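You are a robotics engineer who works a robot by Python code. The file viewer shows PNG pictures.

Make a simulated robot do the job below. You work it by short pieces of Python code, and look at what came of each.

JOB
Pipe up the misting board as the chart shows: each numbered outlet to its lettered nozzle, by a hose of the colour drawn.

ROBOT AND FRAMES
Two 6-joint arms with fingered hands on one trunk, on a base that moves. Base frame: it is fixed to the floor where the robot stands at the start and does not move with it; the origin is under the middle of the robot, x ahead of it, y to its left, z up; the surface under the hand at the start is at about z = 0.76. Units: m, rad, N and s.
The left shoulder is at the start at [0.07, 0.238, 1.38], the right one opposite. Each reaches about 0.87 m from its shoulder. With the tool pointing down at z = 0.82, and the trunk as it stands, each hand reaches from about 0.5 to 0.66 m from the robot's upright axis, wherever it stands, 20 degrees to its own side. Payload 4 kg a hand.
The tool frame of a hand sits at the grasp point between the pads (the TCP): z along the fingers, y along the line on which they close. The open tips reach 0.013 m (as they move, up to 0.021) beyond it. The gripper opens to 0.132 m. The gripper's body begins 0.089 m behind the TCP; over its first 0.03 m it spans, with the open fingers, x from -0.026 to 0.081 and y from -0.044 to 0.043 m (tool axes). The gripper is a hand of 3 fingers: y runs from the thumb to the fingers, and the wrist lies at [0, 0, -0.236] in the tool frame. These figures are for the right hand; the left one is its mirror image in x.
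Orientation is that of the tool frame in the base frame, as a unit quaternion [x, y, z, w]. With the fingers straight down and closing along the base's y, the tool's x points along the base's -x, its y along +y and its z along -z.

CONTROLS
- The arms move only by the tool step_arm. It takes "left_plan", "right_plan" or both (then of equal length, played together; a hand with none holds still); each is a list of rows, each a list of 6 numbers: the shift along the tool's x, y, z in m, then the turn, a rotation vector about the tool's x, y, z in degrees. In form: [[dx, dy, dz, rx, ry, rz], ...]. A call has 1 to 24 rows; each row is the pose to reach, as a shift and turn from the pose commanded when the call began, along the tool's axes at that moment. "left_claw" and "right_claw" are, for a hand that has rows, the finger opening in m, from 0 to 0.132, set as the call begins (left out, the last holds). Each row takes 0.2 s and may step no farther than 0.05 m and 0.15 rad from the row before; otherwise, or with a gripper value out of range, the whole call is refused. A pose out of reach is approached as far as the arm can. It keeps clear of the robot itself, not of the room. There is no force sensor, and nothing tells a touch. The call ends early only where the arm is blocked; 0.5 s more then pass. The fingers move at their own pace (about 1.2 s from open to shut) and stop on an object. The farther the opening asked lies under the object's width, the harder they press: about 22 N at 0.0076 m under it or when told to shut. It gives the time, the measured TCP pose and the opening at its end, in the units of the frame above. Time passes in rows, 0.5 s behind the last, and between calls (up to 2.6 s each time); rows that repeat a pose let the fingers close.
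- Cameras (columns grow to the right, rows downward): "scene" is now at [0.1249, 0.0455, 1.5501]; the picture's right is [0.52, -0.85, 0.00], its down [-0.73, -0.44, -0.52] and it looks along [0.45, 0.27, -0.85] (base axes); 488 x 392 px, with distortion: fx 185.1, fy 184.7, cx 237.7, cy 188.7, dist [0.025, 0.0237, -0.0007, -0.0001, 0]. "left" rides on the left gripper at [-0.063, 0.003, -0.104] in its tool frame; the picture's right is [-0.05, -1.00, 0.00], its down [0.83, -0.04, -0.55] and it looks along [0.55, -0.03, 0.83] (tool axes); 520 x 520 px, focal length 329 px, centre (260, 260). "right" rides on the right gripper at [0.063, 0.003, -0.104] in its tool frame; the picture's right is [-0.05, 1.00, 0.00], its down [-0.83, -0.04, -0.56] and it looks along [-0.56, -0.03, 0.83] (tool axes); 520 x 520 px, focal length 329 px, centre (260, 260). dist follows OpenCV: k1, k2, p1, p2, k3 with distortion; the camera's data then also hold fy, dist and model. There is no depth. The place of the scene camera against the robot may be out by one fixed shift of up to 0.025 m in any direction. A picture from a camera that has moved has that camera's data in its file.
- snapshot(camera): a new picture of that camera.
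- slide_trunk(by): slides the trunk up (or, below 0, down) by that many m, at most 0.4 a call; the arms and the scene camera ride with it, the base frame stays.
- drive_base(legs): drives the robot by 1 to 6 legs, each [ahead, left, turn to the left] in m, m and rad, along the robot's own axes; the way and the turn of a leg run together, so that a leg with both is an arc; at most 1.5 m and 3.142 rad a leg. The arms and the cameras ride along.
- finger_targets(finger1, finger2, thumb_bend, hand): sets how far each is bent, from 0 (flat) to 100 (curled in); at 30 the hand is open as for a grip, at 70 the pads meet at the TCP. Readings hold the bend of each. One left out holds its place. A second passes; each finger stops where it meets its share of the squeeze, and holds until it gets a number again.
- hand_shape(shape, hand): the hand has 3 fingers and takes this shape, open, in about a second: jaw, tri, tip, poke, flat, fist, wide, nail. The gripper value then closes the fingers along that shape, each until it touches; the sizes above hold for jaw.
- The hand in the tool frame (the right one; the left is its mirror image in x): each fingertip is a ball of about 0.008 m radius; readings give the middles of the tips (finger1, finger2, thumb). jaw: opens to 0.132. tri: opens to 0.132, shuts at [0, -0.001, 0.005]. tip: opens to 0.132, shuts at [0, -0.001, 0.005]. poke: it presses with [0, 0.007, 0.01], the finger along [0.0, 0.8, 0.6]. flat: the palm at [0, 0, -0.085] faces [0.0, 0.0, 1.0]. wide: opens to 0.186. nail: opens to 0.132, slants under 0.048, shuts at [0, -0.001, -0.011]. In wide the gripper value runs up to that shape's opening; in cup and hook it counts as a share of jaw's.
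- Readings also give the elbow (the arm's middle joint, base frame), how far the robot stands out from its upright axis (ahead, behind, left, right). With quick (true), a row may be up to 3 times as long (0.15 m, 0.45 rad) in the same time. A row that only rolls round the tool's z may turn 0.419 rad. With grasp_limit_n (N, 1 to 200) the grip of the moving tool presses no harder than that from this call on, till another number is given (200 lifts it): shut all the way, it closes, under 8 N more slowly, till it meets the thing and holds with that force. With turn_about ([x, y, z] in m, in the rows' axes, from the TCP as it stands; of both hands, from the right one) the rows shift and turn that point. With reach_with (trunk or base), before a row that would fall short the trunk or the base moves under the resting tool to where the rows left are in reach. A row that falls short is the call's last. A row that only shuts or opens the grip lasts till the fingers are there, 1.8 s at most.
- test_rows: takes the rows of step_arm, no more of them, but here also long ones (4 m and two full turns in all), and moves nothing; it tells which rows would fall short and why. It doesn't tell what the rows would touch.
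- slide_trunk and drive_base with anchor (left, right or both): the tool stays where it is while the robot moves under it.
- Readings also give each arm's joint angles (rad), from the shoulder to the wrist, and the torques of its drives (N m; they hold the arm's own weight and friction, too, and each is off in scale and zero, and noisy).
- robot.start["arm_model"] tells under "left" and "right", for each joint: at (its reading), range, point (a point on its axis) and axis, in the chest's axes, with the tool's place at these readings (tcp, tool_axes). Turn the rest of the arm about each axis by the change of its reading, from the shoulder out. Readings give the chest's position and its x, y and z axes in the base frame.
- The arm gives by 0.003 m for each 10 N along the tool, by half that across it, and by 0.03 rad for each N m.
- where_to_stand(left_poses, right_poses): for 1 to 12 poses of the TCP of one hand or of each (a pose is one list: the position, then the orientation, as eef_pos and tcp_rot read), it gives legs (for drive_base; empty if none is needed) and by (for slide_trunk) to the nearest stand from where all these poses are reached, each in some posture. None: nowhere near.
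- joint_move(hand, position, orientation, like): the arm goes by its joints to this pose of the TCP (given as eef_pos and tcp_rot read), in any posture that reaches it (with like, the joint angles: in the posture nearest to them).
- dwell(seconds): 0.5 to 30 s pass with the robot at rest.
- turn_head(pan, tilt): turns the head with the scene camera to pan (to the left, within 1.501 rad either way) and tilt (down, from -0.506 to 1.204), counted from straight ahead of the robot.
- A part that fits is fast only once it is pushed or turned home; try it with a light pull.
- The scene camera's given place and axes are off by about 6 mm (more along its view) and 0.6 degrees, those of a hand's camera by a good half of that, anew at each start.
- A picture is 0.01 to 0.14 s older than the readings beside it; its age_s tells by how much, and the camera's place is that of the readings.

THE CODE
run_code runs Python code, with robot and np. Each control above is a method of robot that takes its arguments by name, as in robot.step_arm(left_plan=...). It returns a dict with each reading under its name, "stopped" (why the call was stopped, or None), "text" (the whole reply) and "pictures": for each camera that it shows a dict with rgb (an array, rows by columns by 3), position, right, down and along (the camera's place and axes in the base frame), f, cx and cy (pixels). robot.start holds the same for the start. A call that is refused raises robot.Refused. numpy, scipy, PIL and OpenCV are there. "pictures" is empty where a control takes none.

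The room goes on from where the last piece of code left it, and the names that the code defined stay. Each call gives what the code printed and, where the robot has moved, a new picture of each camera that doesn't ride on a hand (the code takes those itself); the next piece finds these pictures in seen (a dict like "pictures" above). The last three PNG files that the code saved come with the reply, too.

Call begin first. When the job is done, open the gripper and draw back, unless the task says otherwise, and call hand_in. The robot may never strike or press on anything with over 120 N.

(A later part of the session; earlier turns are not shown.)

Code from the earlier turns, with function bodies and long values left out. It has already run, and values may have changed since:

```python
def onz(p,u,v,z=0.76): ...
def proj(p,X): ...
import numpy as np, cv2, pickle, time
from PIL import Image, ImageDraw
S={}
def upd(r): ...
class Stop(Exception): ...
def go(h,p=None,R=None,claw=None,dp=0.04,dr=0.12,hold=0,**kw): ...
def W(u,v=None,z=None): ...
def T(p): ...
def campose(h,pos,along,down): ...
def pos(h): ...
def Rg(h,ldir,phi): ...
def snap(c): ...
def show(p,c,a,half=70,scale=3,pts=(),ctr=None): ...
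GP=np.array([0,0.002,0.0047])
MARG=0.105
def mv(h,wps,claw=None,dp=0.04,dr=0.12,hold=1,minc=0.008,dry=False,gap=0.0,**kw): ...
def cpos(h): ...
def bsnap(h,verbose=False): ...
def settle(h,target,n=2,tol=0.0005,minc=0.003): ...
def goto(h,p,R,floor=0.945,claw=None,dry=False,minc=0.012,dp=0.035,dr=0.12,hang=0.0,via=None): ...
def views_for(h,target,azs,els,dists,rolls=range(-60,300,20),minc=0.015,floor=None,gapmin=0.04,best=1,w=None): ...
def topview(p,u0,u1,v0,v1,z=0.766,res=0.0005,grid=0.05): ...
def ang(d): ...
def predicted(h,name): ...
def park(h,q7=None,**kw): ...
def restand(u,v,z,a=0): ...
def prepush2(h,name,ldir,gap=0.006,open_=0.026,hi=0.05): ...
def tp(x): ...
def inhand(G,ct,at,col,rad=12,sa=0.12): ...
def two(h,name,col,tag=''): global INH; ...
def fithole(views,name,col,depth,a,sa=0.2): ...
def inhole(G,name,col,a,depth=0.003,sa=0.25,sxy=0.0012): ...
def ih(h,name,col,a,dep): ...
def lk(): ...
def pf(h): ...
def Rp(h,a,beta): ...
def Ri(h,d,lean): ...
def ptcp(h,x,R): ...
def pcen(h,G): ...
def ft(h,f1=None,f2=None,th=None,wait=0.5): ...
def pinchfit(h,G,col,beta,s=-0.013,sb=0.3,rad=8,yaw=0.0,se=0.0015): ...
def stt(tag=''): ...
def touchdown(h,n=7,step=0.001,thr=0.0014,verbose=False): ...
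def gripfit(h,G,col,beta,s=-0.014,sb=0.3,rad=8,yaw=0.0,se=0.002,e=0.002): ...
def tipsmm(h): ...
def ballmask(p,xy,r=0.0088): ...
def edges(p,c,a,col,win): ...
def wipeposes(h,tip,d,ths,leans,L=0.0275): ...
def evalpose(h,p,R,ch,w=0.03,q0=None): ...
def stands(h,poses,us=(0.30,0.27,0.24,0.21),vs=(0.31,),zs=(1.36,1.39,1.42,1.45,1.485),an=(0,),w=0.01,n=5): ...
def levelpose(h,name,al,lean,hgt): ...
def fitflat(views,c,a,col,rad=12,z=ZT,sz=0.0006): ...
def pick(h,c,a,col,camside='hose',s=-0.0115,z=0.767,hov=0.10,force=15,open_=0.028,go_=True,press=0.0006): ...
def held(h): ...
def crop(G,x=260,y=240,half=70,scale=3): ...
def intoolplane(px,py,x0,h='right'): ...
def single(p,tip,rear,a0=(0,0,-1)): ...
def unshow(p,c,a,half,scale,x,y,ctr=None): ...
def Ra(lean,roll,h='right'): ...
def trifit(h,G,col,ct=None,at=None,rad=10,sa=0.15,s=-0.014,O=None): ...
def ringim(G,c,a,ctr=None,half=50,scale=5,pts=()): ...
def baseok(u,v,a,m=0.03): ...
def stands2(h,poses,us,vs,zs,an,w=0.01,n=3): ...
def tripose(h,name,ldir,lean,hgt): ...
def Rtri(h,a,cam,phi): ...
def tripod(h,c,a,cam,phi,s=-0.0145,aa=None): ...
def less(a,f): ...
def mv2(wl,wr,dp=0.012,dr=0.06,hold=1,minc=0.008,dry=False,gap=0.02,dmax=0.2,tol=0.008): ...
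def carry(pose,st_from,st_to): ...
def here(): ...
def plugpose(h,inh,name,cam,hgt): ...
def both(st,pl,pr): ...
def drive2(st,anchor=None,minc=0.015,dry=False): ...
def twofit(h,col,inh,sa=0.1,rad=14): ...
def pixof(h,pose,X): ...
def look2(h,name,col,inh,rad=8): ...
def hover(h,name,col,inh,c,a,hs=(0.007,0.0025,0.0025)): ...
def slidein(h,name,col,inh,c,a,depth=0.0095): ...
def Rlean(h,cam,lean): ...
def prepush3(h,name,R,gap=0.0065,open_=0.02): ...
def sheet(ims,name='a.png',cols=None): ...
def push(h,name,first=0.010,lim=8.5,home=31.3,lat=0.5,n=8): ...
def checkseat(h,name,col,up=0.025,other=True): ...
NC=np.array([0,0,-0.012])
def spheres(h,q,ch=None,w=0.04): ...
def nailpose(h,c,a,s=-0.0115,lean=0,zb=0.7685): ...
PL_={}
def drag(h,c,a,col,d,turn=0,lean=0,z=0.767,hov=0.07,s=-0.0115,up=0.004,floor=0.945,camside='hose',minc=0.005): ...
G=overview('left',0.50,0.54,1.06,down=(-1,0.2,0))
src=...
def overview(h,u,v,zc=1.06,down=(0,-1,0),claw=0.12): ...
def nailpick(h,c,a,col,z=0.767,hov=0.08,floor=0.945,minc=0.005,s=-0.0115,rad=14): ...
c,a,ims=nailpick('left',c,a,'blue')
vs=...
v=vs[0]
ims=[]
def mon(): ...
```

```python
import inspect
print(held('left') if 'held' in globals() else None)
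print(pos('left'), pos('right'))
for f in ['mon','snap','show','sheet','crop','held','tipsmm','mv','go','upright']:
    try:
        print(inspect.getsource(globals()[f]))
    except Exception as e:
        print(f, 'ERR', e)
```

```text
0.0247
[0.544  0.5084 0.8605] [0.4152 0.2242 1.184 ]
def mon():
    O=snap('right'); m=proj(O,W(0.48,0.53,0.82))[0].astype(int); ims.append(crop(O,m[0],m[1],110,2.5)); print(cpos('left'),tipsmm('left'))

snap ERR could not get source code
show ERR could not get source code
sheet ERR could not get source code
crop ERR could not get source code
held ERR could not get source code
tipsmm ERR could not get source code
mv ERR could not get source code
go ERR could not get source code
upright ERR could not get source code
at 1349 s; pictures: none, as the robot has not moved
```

```python
import os,re
d='/workdir/runs/start0'
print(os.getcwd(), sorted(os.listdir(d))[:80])
src={}
for i in range(1,40):
    p=f'{d}/lib{i}.py'
    if os.path.exists(p):
        t=open(p).read()
        for m in re.finditer(r'^def (\w+)\(.*?(?=^\S|\Z)',t,flags=re.S|re.M):
            pass
        import ast
        try:
            tr=ast.parse(t)
            for n in tr.body:
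                if isinstance(n,ast.FunctionDef): src[n.name]=(i,ast.get_source_segment(t,n))
        except Exception as e: print(i,e)
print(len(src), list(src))
def S_(*names):
    for n in names:
        print('#',src[n][0]); print(src[n][1])
S_('snap','show','sheet','crop','held','tipsmm','mv','go','upright','mv2','goto')
```

```text
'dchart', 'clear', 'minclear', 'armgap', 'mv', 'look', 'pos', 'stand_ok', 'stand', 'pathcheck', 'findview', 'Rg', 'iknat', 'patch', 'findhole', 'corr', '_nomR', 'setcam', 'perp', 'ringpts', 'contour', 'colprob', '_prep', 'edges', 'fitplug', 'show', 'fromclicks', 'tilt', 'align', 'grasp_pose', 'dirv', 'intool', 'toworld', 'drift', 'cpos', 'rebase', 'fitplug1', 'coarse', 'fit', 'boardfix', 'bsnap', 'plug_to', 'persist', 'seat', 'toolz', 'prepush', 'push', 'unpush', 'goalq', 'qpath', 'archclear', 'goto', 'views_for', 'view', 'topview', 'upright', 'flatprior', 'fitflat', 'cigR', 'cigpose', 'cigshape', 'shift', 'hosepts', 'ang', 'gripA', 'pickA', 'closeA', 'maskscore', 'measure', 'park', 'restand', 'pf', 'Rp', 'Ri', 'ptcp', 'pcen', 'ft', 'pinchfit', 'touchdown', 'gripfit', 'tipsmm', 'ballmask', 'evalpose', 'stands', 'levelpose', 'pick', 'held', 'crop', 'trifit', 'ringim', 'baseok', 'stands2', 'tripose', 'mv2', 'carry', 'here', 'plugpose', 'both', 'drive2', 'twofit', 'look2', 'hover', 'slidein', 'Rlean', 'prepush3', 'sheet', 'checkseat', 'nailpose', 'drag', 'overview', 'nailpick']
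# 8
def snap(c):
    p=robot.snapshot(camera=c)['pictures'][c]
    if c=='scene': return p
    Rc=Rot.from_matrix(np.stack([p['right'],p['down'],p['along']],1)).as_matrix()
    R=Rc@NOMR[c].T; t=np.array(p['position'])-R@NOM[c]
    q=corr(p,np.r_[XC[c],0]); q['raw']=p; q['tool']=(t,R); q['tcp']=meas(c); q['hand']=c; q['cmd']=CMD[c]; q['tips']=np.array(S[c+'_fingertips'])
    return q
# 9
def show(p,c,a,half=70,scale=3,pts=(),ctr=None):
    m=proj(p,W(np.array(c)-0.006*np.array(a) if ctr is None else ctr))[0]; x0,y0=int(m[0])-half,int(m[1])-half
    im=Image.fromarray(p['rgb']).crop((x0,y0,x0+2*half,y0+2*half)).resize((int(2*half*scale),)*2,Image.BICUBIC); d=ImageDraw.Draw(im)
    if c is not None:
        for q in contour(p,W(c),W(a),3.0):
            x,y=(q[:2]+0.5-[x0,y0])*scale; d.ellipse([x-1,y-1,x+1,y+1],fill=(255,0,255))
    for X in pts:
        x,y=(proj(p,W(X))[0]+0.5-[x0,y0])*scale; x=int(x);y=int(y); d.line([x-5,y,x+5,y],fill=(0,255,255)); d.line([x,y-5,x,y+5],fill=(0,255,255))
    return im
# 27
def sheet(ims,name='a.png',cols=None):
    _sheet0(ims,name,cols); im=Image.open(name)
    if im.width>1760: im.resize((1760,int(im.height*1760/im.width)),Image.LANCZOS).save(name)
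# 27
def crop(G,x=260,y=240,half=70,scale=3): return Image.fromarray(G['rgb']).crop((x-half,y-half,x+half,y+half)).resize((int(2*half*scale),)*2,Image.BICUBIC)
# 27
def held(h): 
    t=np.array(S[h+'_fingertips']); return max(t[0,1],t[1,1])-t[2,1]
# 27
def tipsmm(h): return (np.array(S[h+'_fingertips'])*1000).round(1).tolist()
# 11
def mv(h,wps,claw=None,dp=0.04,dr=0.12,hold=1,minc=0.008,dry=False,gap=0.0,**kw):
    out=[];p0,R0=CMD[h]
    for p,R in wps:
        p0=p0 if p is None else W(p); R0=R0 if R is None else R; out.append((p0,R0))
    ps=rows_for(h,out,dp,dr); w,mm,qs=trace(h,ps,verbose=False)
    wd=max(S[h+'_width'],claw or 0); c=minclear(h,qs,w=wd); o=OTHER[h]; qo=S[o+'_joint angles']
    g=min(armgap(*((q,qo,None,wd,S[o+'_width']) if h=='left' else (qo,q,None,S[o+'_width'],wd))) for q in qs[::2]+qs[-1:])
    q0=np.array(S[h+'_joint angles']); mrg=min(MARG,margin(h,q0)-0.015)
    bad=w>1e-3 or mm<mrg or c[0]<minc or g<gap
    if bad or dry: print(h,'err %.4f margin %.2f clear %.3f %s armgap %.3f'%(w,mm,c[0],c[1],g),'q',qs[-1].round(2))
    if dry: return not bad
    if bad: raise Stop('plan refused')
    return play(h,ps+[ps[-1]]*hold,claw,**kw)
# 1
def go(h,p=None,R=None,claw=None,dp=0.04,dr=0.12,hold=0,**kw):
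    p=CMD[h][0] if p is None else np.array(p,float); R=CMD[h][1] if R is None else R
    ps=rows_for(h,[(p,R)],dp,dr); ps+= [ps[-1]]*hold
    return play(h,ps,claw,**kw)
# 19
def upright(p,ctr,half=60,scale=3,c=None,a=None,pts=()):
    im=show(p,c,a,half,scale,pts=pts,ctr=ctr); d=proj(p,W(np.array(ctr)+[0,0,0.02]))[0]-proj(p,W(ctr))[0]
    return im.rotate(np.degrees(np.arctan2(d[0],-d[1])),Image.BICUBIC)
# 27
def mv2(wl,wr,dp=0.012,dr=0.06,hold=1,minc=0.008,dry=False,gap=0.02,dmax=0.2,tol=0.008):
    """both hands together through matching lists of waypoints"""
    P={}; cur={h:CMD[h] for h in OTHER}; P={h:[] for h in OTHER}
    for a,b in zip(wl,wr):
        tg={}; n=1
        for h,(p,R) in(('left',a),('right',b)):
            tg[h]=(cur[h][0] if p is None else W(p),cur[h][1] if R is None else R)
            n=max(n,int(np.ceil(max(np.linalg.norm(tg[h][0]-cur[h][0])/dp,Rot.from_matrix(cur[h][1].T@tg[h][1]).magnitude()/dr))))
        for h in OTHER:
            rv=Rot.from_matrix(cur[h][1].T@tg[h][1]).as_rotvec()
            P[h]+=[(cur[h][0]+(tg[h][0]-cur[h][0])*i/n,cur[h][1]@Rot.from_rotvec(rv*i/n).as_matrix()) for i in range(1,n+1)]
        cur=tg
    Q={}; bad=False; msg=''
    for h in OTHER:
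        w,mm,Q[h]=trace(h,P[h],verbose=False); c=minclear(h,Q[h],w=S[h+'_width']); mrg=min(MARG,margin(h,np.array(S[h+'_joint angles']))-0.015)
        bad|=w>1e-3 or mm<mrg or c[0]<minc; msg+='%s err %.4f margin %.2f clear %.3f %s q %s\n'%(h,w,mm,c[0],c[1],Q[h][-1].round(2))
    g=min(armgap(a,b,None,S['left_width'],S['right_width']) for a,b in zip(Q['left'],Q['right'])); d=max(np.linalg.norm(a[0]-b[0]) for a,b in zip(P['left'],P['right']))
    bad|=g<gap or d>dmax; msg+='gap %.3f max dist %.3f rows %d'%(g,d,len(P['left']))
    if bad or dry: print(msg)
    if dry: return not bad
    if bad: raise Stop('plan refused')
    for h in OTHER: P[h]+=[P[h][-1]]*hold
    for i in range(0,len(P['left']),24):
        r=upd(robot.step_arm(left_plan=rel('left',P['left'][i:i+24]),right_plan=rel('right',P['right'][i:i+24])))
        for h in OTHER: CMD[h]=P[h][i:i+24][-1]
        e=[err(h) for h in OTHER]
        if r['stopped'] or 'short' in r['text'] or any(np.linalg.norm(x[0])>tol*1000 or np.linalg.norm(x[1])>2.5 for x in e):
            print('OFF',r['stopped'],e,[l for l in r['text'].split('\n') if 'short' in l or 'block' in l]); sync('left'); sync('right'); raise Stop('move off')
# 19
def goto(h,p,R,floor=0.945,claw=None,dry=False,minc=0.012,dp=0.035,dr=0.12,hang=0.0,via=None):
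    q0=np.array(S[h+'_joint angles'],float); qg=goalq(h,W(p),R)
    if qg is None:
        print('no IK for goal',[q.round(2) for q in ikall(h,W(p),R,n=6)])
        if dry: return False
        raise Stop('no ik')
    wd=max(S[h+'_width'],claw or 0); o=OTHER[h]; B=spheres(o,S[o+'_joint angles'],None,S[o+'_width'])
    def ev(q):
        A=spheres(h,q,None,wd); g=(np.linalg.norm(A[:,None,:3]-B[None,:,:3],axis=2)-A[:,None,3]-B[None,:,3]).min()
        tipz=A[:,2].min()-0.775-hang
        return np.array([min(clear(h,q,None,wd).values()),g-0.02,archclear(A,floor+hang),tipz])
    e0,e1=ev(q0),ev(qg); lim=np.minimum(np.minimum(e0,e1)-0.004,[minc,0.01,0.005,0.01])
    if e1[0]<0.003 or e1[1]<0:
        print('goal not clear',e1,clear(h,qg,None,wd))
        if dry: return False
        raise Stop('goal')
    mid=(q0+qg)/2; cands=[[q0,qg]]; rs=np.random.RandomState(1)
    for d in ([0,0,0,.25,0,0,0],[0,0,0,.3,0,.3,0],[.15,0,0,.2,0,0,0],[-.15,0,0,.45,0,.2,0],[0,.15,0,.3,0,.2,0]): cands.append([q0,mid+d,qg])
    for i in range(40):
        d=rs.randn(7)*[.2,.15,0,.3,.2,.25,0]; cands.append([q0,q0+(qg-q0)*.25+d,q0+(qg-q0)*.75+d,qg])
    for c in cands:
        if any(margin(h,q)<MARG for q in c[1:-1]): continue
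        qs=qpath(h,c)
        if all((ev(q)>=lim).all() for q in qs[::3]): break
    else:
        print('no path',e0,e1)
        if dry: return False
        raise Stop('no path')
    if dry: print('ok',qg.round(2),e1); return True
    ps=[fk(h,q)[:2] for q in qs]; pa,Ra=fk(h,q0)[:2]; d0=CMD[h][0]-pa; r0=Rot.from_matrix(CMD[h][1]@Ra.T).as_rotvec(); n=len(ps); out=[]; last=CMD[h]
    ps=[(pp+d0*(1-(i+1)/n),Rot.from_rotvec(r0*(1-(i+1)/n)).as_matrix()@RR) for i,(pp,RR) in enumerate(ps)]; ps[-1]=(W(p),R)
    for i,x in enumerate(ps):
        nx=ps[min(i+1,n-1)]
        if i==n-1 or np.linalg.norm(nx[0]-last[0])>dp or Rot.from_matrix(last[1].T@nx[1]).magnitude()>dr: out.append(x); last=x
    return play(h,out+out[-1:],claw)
at 1349 s; pictures: none, as the robot has not moved
```

```python
print(list(src)[:60])
S_('Rg','Rh','Rd','Rz','Ra','Rtri','Rlean','dirv','less','tripod','grasp_pose','tripose','plugpose','nailpose','gripA','drag','nailpick','overview','touchdown') if all(k in src for k in ['Rh','Rd','Rz','Ra','Rtri','less','tripod']) else print([k for k in ['Rh','Rd','Rz','Ra','Rtri','less','tripod'] if k not in src])
```

```text
['upd', 'meas', 'sync', 'rodr', 'fkc', 'chest', 'fk', 'ik', 'margin', 'ikall', 'rows_for', 'rel', 'play', 'go', 'err', 'snap', 'W', 'T', 'camcal', 'campose', 'quat', 'trace', 'Rz', 'Ry', 'Rx', 'Rd', 'base', 'drive_to', 'trunk_to', 'chest_at', 'spheres', 'dbox', 'dchart', 'clear', 'minclear', 'armgap', 'mv', 'look', 'pos', 'stand_ok', 'stand', 'pathcheck', 'findview', 'Rg', 'iknat', 'patch', 'findhole', 'corr', '_nomR', 'setcam', 'perp', 'ringpts', 'contour', 'colprob', '_prep', 'edges', 'fitplug', 'show', 'fromclicks', 'tilt']
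['Rh', 'Ra', 'Rtri', 'less', 'tripod']
at 1349 s; pictures: none, as the robot has not moved
```

```python
G=snap('left'); O=snap('right')
sheet([Image.fromarray(G['rgb']).resize((860,860),Image.BICUBIC),Image.fromarray(O['rgb']).resize((860,860),Image.BICUBIC)],'a.png')
print(tipsmm('left'))
```

```text
[[-13.0, 8.9, -10.9], [12.3, 10.7, -9.7], [0.6, -14.0, -12.3]]
at 1349 s; pictures: a.png
```

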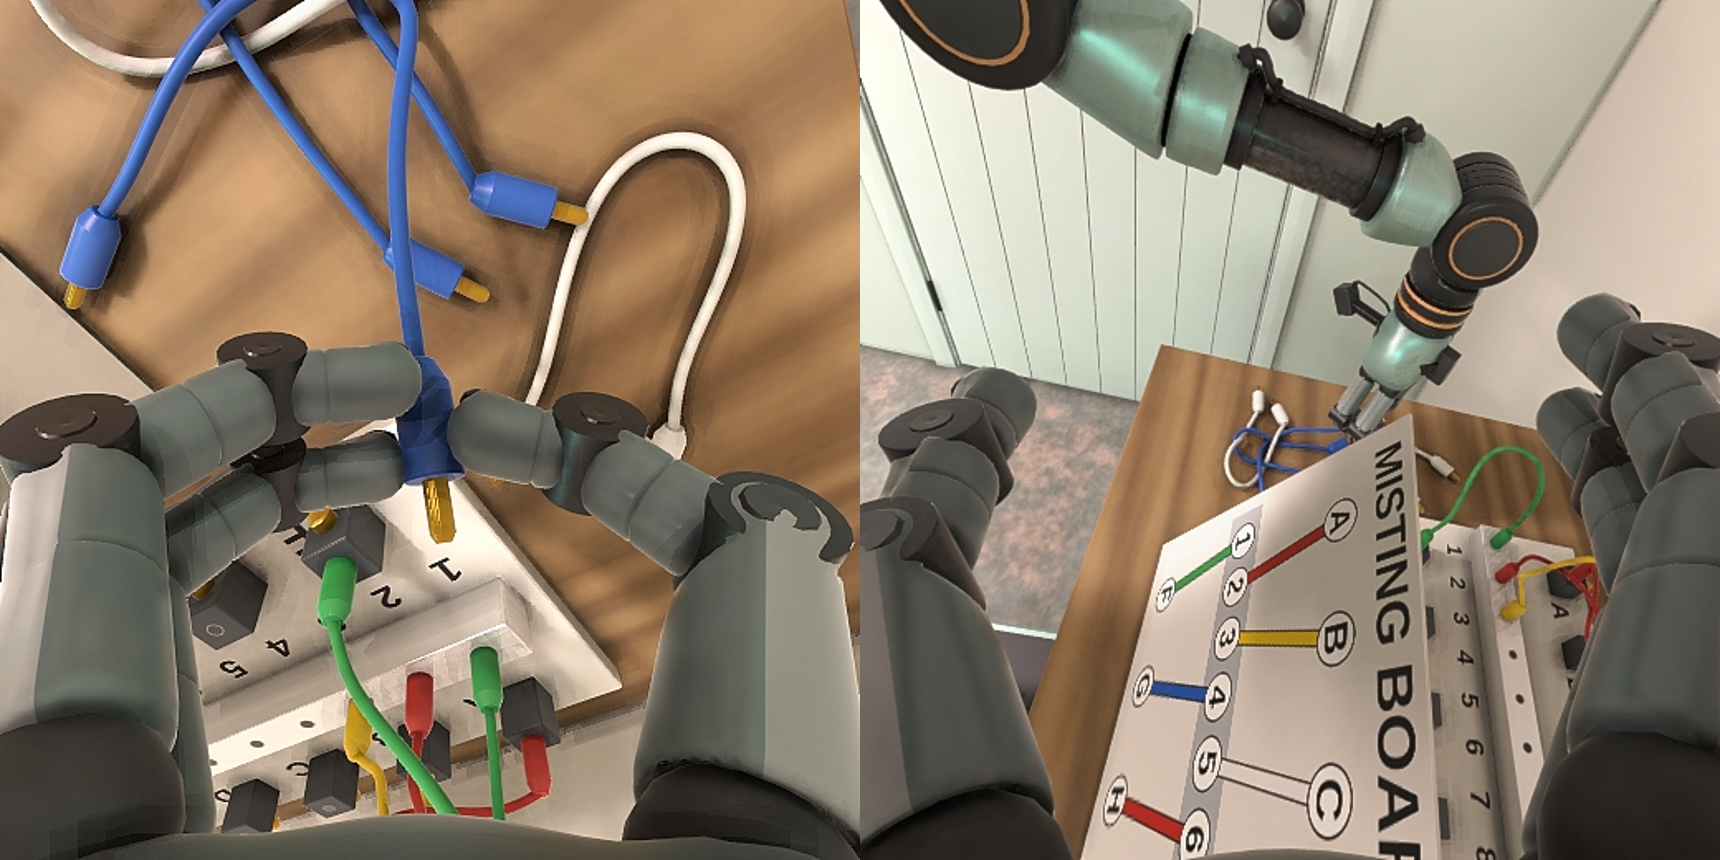

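```python
import subprocess
print(subprocess.run("grep -n -E '^(def |)(Rh|Ra|Rtri|less|tripod)\\b' -A3 /workdir/runs/start0/*.py | head -60",shell=True,capture_output=True,text=True).stdout)
S_('Rg','Rd','Rz','Rlean','dirv','grasp_pose','tripose','plugpose','nailpose','gripA','drag','nailpick','overview','touchdown','persist')
```

```text
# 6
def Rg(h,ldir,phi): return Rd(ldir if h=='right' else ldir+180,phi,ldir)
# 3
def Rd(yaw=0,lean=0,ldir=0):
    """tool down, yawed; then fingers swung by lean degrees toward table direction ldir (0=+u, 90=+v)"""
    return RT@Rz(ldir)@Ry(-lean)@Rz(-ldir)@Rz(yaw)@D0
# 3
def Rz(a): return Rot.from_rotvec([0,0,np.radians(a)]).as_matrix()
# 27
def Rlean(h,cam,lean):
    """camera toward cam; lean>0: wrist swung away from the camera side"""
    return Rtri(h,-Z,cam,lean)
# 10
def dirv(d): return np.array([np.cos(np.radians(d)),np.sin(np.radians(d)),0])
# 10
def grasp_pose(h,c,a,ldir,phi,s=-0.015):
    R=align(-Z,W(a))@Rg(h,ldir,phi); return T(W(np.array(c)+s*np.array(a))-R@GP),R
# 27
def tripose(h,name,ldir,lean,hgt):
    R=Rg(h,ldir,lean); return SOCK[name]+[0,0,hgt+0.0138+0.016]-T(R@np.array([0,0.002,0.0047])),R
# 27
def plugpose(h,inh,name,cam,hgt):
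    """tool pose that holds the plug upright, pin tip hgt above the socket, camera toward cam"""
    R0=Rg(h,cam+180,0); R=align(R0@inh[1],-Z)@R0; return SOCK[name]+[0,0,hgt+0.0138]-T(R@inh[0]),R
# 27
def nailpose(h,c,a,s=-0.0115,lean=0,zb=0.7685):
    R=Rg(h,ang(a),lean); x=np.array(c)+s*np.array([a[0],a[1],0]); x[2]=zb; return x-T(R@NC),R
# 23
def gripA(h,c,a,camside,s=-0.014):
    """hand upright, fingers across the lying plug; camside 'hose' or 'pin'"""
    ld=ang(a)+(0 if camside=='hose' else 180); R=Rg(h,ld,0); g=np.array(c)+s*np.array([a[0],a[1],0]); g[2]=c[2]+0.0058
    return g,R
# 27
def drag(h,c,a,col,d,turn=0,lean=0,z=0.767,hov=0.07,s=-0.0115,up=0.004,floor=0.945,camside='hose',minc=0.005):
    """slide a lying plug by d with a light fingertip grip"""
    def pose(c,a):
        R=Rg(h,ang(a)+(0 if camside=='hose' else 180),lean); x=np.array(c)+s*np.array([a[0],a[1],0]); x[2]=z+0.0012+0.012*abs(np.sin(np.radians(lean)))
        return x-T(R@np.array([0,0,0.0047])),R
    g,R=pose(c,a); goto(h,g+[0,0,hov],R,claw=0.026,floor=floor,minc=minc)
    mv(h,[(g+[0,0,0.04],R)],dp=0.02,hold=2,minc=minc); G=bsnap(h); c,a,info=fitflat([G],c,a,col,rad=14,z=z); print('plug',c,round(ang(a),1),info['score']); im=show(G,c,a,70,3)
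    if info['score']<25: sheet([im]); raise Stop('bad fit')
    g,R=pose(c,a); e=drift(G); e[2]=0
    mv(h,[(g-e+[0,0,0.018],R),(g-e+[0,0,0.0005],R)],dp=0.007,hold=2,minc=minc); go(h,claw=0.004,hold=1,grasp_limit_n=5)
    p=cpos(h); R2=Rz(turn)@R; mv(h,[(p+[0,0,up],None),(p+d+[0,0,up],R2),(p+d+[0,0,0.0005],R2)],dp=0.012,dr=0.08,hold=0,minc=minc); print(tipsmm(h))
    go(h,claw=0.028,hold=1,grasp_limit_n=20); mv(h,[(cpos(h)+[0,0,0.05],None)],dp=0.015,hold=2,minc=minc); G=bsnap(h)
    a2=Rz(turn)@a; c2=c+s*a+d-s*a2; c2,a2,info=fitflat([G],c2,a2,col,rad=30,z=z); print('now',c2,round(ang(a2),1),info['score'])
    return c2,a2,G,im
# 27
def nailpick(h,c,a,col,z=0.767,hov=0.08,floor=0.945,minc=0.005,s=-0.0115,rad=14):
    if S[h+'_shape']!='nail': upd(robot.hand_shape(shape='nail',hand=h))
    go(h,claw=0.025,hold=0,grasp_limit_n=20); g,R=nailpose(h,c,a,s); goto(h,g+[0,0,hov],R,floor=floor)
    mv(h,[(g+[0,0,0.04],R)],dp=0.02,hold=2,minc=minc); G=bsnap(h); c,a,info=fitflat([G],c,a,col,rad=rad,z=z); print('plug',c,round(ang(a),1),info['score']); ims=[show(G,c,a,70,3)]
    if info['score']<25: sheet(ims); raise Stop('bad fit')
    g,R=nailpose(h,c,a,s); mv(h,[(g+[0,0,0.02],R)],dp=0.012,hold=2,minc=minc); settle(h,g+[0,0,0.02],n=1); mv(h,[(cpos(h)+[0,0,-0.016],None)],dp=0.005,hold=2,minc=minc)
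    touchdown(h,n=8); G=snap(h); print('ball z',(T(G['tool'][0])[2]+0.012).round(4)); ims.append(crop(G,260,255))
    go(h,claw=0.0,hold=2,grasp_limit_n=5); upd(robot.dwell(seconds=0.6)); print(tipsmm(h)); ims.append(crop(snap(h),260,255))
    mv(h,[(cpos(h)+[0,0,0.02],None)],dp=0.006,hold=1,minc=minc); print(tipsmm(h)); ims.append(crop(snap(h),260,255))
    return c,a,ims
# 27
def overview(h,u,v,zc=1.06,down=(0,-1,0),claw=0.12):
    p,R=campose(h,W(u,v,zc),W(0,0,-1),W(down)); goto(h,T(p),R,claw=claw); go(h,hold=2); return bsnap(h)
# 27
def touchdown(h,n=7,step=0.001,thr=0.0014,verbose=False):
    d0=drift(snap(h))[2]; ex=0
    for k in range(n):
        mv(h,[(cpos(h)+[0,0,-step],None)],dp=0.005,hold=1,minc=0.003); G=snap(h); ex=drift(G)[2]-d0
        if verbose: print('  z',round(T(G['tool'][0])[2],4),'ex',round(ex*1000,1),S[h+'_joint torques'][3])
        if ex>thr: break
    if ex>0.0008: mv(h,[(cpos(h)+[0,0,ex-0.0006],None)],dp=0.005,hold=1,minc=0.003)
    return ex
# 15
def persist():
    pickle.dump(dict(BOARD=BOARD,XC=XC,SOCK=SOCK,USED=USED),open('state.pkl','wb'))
at 1349 s; pictures: none, as the robot has not moved
```

```python
S_('trifit','twofit','look2','hover','slidein','prepush3','push','checkseat','both','carry','drive2','here','baseok','stands2','evalpose')
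```

```text
# 27
# 27
# 27
# 27
# 27
# 27
# 27
# 27
# 27
# 27
# 27
# 27
# 27
# 27
at 1349 s; pictures: none, as the robot has not moved
```

```python
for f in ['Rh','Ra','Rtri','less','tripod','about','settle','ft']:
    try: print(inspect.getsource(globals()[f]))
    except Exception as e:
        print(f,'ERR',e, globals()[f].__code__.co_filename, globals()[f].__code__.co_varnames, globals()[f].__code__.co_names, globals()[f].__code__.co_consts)
S_('trifit','fit','fitflat','inhand') if 'inhand' in src else S_('trifit','fit','fitflat')
print(GP,NC,MARG)
```

```text
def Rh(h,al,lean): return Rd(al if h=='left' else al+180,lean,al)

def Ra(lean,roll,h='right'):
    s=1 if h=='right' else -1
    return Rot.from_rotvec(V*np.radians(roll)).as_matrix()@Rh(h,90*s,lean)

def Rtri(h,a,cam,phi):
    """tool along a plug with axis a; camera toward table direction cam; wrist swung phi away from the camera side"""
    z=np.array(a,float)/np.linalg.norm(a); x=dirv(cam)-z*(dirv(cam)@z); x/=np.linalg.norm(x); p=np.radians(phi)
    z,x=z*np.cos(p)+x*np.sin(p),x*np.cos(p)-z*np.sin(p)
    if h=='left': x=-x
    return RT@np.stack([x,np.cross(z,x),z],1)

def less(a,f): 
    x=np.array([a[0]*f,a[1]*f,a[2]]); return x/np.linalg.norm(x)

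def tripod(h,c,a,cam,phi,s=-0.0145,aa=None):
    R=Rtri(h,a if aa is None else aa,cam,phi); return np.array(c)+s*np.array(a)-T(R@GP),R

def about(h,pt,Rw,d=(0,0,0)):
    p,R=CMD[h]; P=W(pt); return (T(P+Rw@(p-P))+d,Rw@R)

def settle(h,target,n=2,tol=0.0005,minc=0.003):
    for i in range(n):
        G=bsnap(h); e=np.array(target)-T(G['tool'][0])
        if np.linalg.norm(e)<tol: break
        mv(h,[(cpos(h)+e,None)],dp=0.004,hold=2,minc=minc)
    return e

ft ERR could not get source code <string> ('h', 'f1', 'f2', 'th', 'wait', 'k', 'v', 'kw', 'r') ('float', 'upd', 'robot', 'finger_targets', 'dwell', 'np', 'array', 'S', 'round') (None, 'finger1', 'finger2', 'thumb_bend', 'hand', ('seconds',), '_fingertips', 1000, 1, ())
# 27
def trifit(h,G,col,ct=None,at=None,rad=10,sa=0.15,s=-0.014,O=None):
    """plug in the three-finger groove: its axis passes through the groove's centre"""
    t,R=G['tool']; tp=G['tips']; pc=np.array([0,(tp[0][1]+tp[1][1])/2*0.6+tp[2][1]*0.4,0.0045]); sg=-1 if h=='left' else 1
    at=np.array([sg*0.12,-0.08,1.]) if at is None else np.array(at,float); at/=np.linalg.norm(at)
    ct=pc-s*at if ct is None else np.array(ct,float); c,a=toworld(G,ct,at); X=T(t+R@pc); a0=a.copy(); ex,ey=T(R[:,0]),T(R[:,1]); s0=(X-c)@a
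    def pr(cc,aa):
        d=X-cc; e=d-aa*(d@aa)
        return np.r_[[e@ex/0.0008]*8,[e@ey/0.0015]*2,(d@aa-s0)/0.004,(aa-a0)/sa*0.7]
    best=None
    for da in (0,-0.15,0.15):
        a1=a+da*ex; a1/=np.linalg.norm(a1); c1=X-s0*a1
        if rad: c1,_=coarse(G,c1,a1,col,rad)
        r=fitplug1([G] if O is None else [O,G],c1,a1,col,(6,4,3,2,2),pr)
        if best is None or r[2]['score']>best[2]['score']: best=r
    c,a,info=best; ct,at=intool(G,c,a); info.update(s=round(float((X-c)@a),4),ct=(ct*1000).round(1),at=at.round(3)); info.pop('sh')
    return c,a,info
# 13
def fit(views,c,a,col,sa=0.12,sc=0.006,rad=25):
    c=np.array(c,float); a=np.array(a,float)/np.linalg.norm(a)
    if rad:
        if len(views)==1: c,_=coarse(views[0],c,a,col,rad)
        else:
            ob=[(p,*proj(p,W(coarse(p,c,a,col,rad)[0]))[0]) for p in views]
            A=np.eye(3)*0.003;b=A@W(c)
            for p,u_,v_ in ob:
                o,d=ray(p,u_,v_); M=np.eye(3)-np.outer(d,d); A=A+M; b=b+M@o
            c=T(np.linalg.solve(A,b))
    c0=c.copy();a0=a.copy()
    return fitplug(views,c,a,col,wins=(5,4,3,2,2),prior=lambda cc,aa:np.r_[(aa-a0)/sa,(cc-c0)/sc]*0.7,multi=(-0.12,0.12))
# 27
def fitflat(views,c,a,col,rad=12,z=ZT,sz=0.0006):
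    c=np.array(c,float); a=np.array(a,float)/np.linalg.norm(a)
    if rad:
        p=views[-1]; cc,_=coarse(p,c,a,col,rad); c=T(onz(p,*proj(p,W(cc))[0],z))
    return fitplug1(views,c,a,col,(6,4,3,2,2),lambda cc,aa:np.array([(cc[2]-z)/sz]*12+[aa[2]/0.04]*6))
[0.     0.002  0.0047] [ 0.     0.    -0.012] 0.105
at 1349 s; pictures: none, as the robot has not moved
```

```python
upd(robot.turn_head(pan=0.62,tilt=1.0)); P=snap('scene')
m=proj(P,W(0.46,0.53,0.80))[0].astype(int); print(m)
m2=proj(O,W(0.46,0.53,0.80))[0].astype(int)
sheet([crop(P,m[0],m[1],55,8),crop(O,m2[0],m2[1],55,8)],'a.png')
```

```text
[224 222]
at 1351 s; pictures: scene, a.png
```

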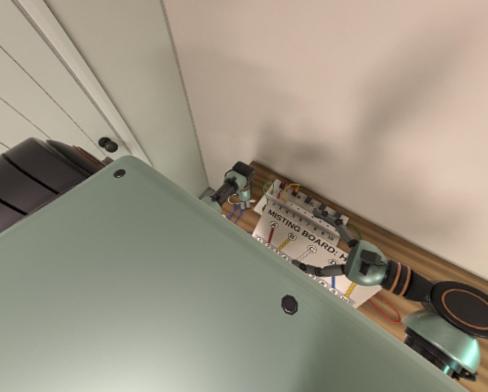

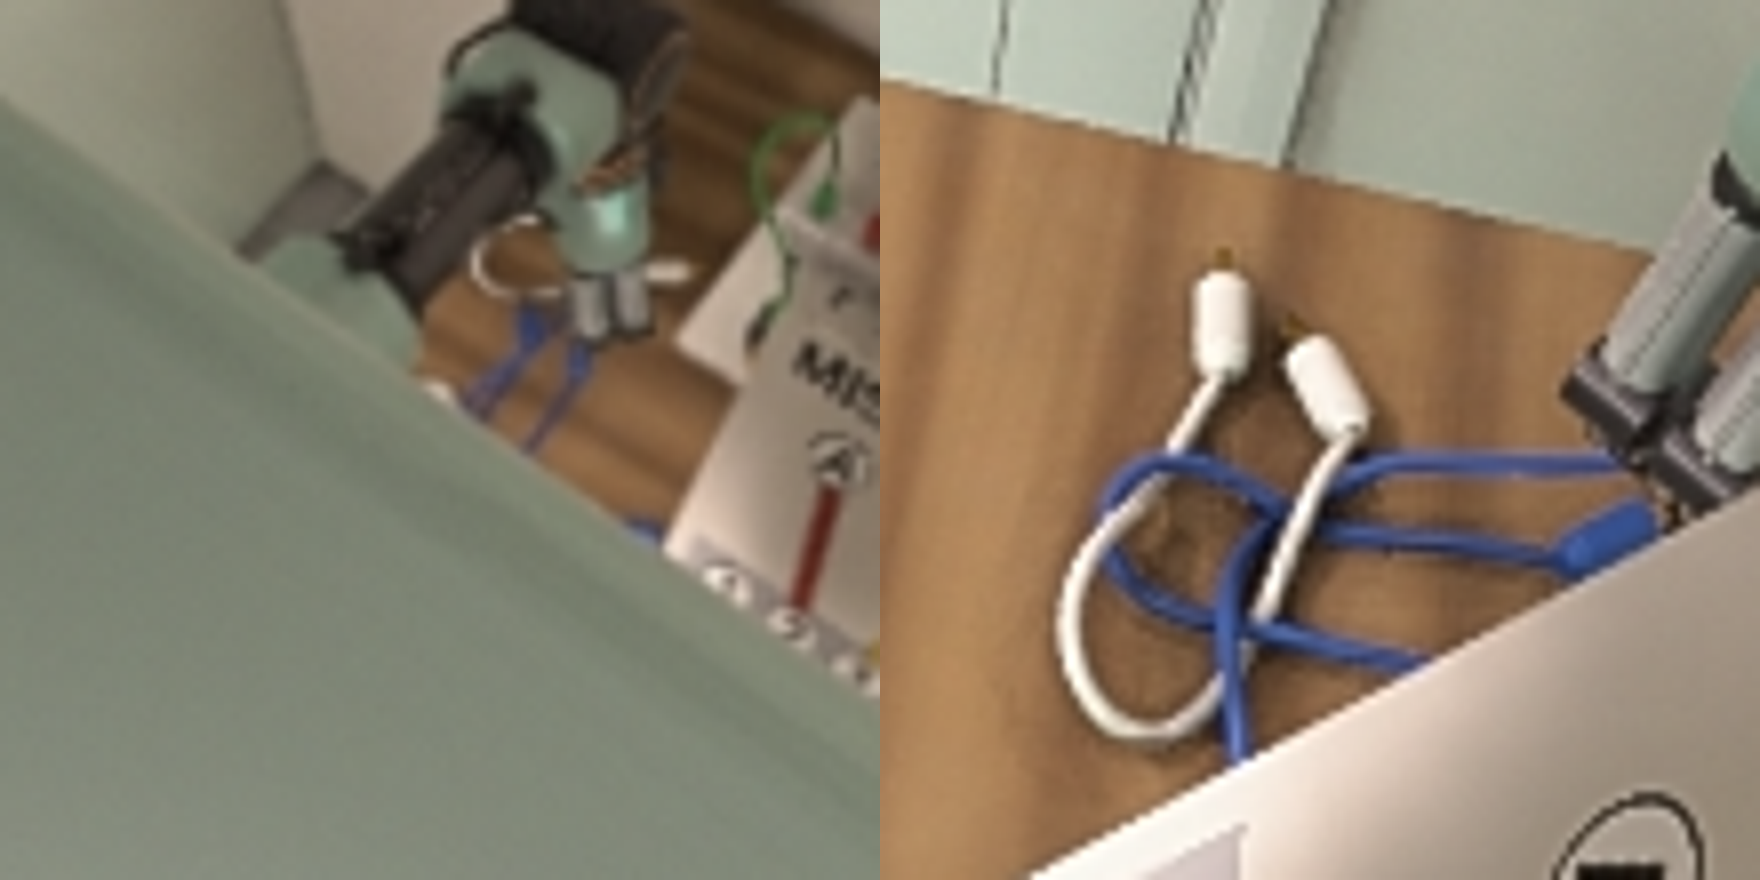

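```python
upd(robot.turn_head(pan=0.0,tilt=0.75))
print('hook',T(onz(O,m2[0]-55+53.75,m2[1]-55+63,0.78)))
ims=[]
def mon():
    O=snap('right'); m=proj(O,W(0.47,0.53,0.82))[0].astype(int); ims.append(crop(O,m[0],m[1],80,3.5)); print(cpos('left'),tipsmm('left'))
for p,l in (((0.530,0.510,0.88),10),((0.515,0.518,0.90),18),((0.505,0.522,0.92),25)):
    mv('left',[(np.array(p),Rg('left',-37,l))],dp=0.006,dr=0.04,hold=2); mon()
    if held('left')<0.019: break
ims.append(Image.fromarray(snap('left')['rgb']))
sheet(ims,'a.png',cols=3)
```

```text
hook [0.4617 0.5285 0.78  ]
[0.53 0.51 0.88] [[-12.1, 7.0, -12.2], [12.3, 10.7, -9.7], [0.0, -13.7, -11.7]]
[0.515 0.518 0.9  ] [[-12.1, 5.8, -12.4], [12.3, 10.7, -9.7], [-0.2, -12.6, -11.9]]
[0.505 0.522 0.92 ] [[-12.1, 5.8, -12.4], [12.3, 10.7, -9.7], [-0.2, -12.6, -11.9]]
at 1358 s; pictures: scene, a.png
```

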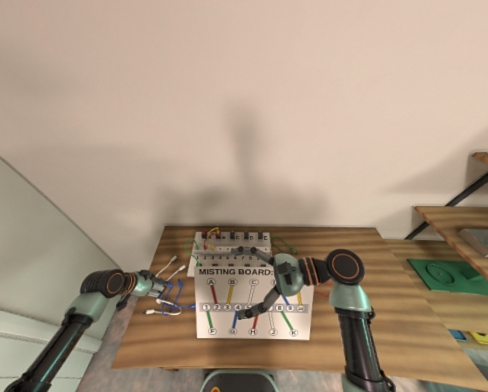

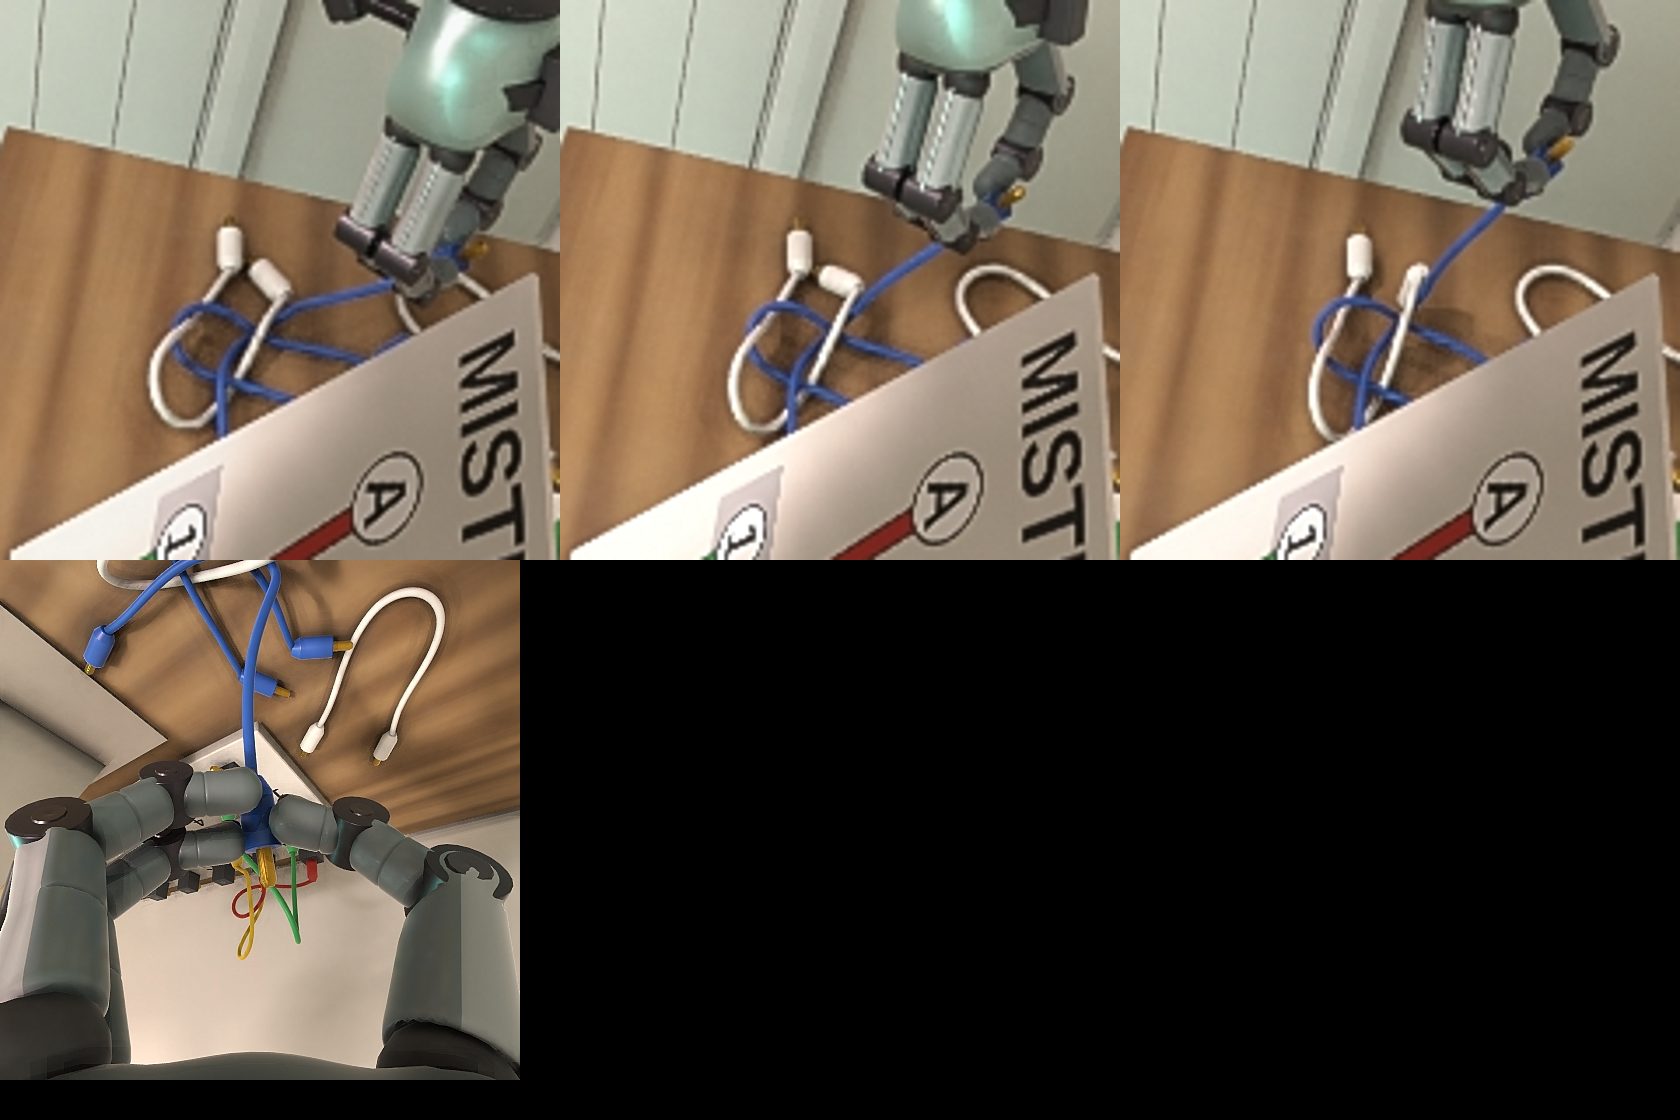

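```python
ims=[]
def mon():
    O=snap('right'); m=proj(O,W(0.45,0.53,0.84))[0].astype(int); ims.append(crop(O,m[0],m[1],90,3.2)); print(cpos('left'),tipsmm('left'))
for p,l in (((0.485,0.530,0.935),25),((0.465,0.535,0.948),25),((0.448,0.532,0.962),25)):
    mv('left',[(np.array(p),Rg('left',-37,l))],dp=0.006,dr=0.04,hold=2); mon()
    if held('left')<0.019: break
ims.append(Image.fromarray(snap('left')['rgb']))
sheet(ims,'a.png',cols=3)
```

```text
[0.485 0.53  0.935] [[-12.1, 5.8, -12.4], [12.3, 10.7, -9.7], [-0.2, -12.6, -11.9]]
[0.465 0.535 0.948] [[-12.1, 5.8, -12.4], [12.3, 10.7, -9.7], [-0.2, -12.6, -11.9]]
[0.448 0.532 0.962] [[-12.1, 5.8, -12.4], [12.3, 10.7, -9.7], [-0.2, -12.6, -11.9]]
at 1363 s; pictures: scene, a.png
```

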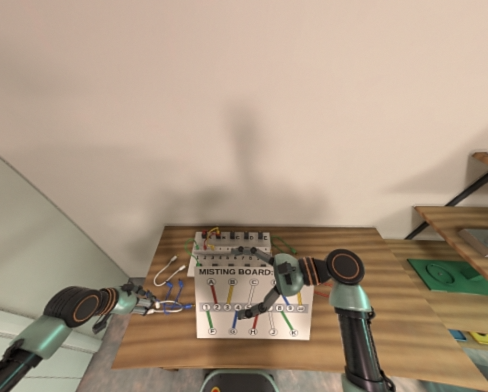

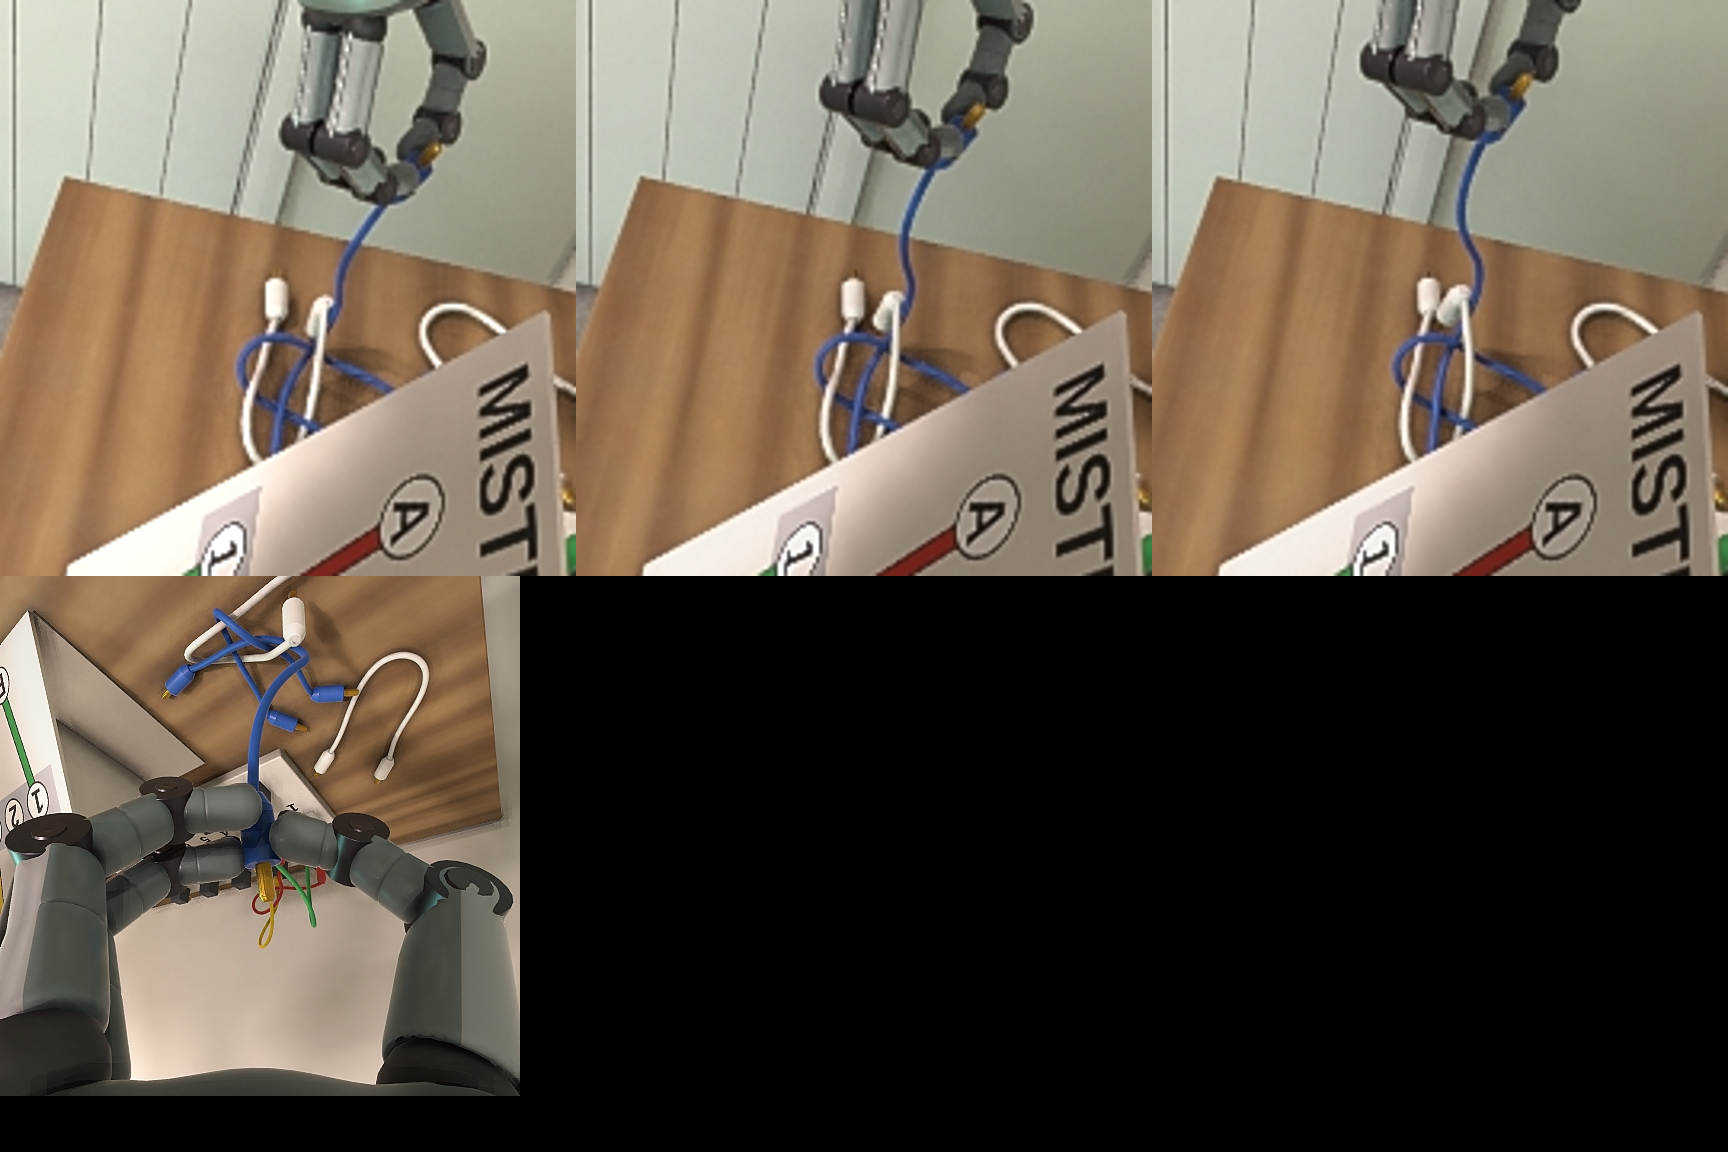

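```python
ims=[]
def mon():
    O=snap('right'); m=proj(O,W(0.45,0.52,0.86))[0].astype(int); ims.append(crop(O,m[0],m[1],100,2.8)); ims.append(crop(snap('left'),260,140,140,2)); print(cpos('left'),tipsmm('left'))
for p,l in (((0.448,0.535,0.98),30),((0.448,0.535,0.997),35),((0.448,0.53,1.012),40)):
    mv('left',[(np.array(p),Rg('left',-37,l))],dp=0.006,dr=0.04,hold=2); mon()
    if held('left')<0.019: break
sheet(ims[::2]+ims[1::2],'a.png',cols=3)
```

```text
[0.448 0.535 0.98 ] [[-12.1, 5.8, -12.4], [12.2, 10.1, -9.9], [0.1, -14.9, -10.7]]
[0.448 0.535 0.997] [[-12.1, 5.8, -12.4], [12.2, 10.1, -9.9], [0.1, -14.9, -10.7]]
[0.448 0.53  1.012] [[-12.1, 5.8, -12.4], [12.2, 10.1, -9.9], [0.1, -14.9, -10.7]]
at 1370 s; pictures: scene, a.png
```

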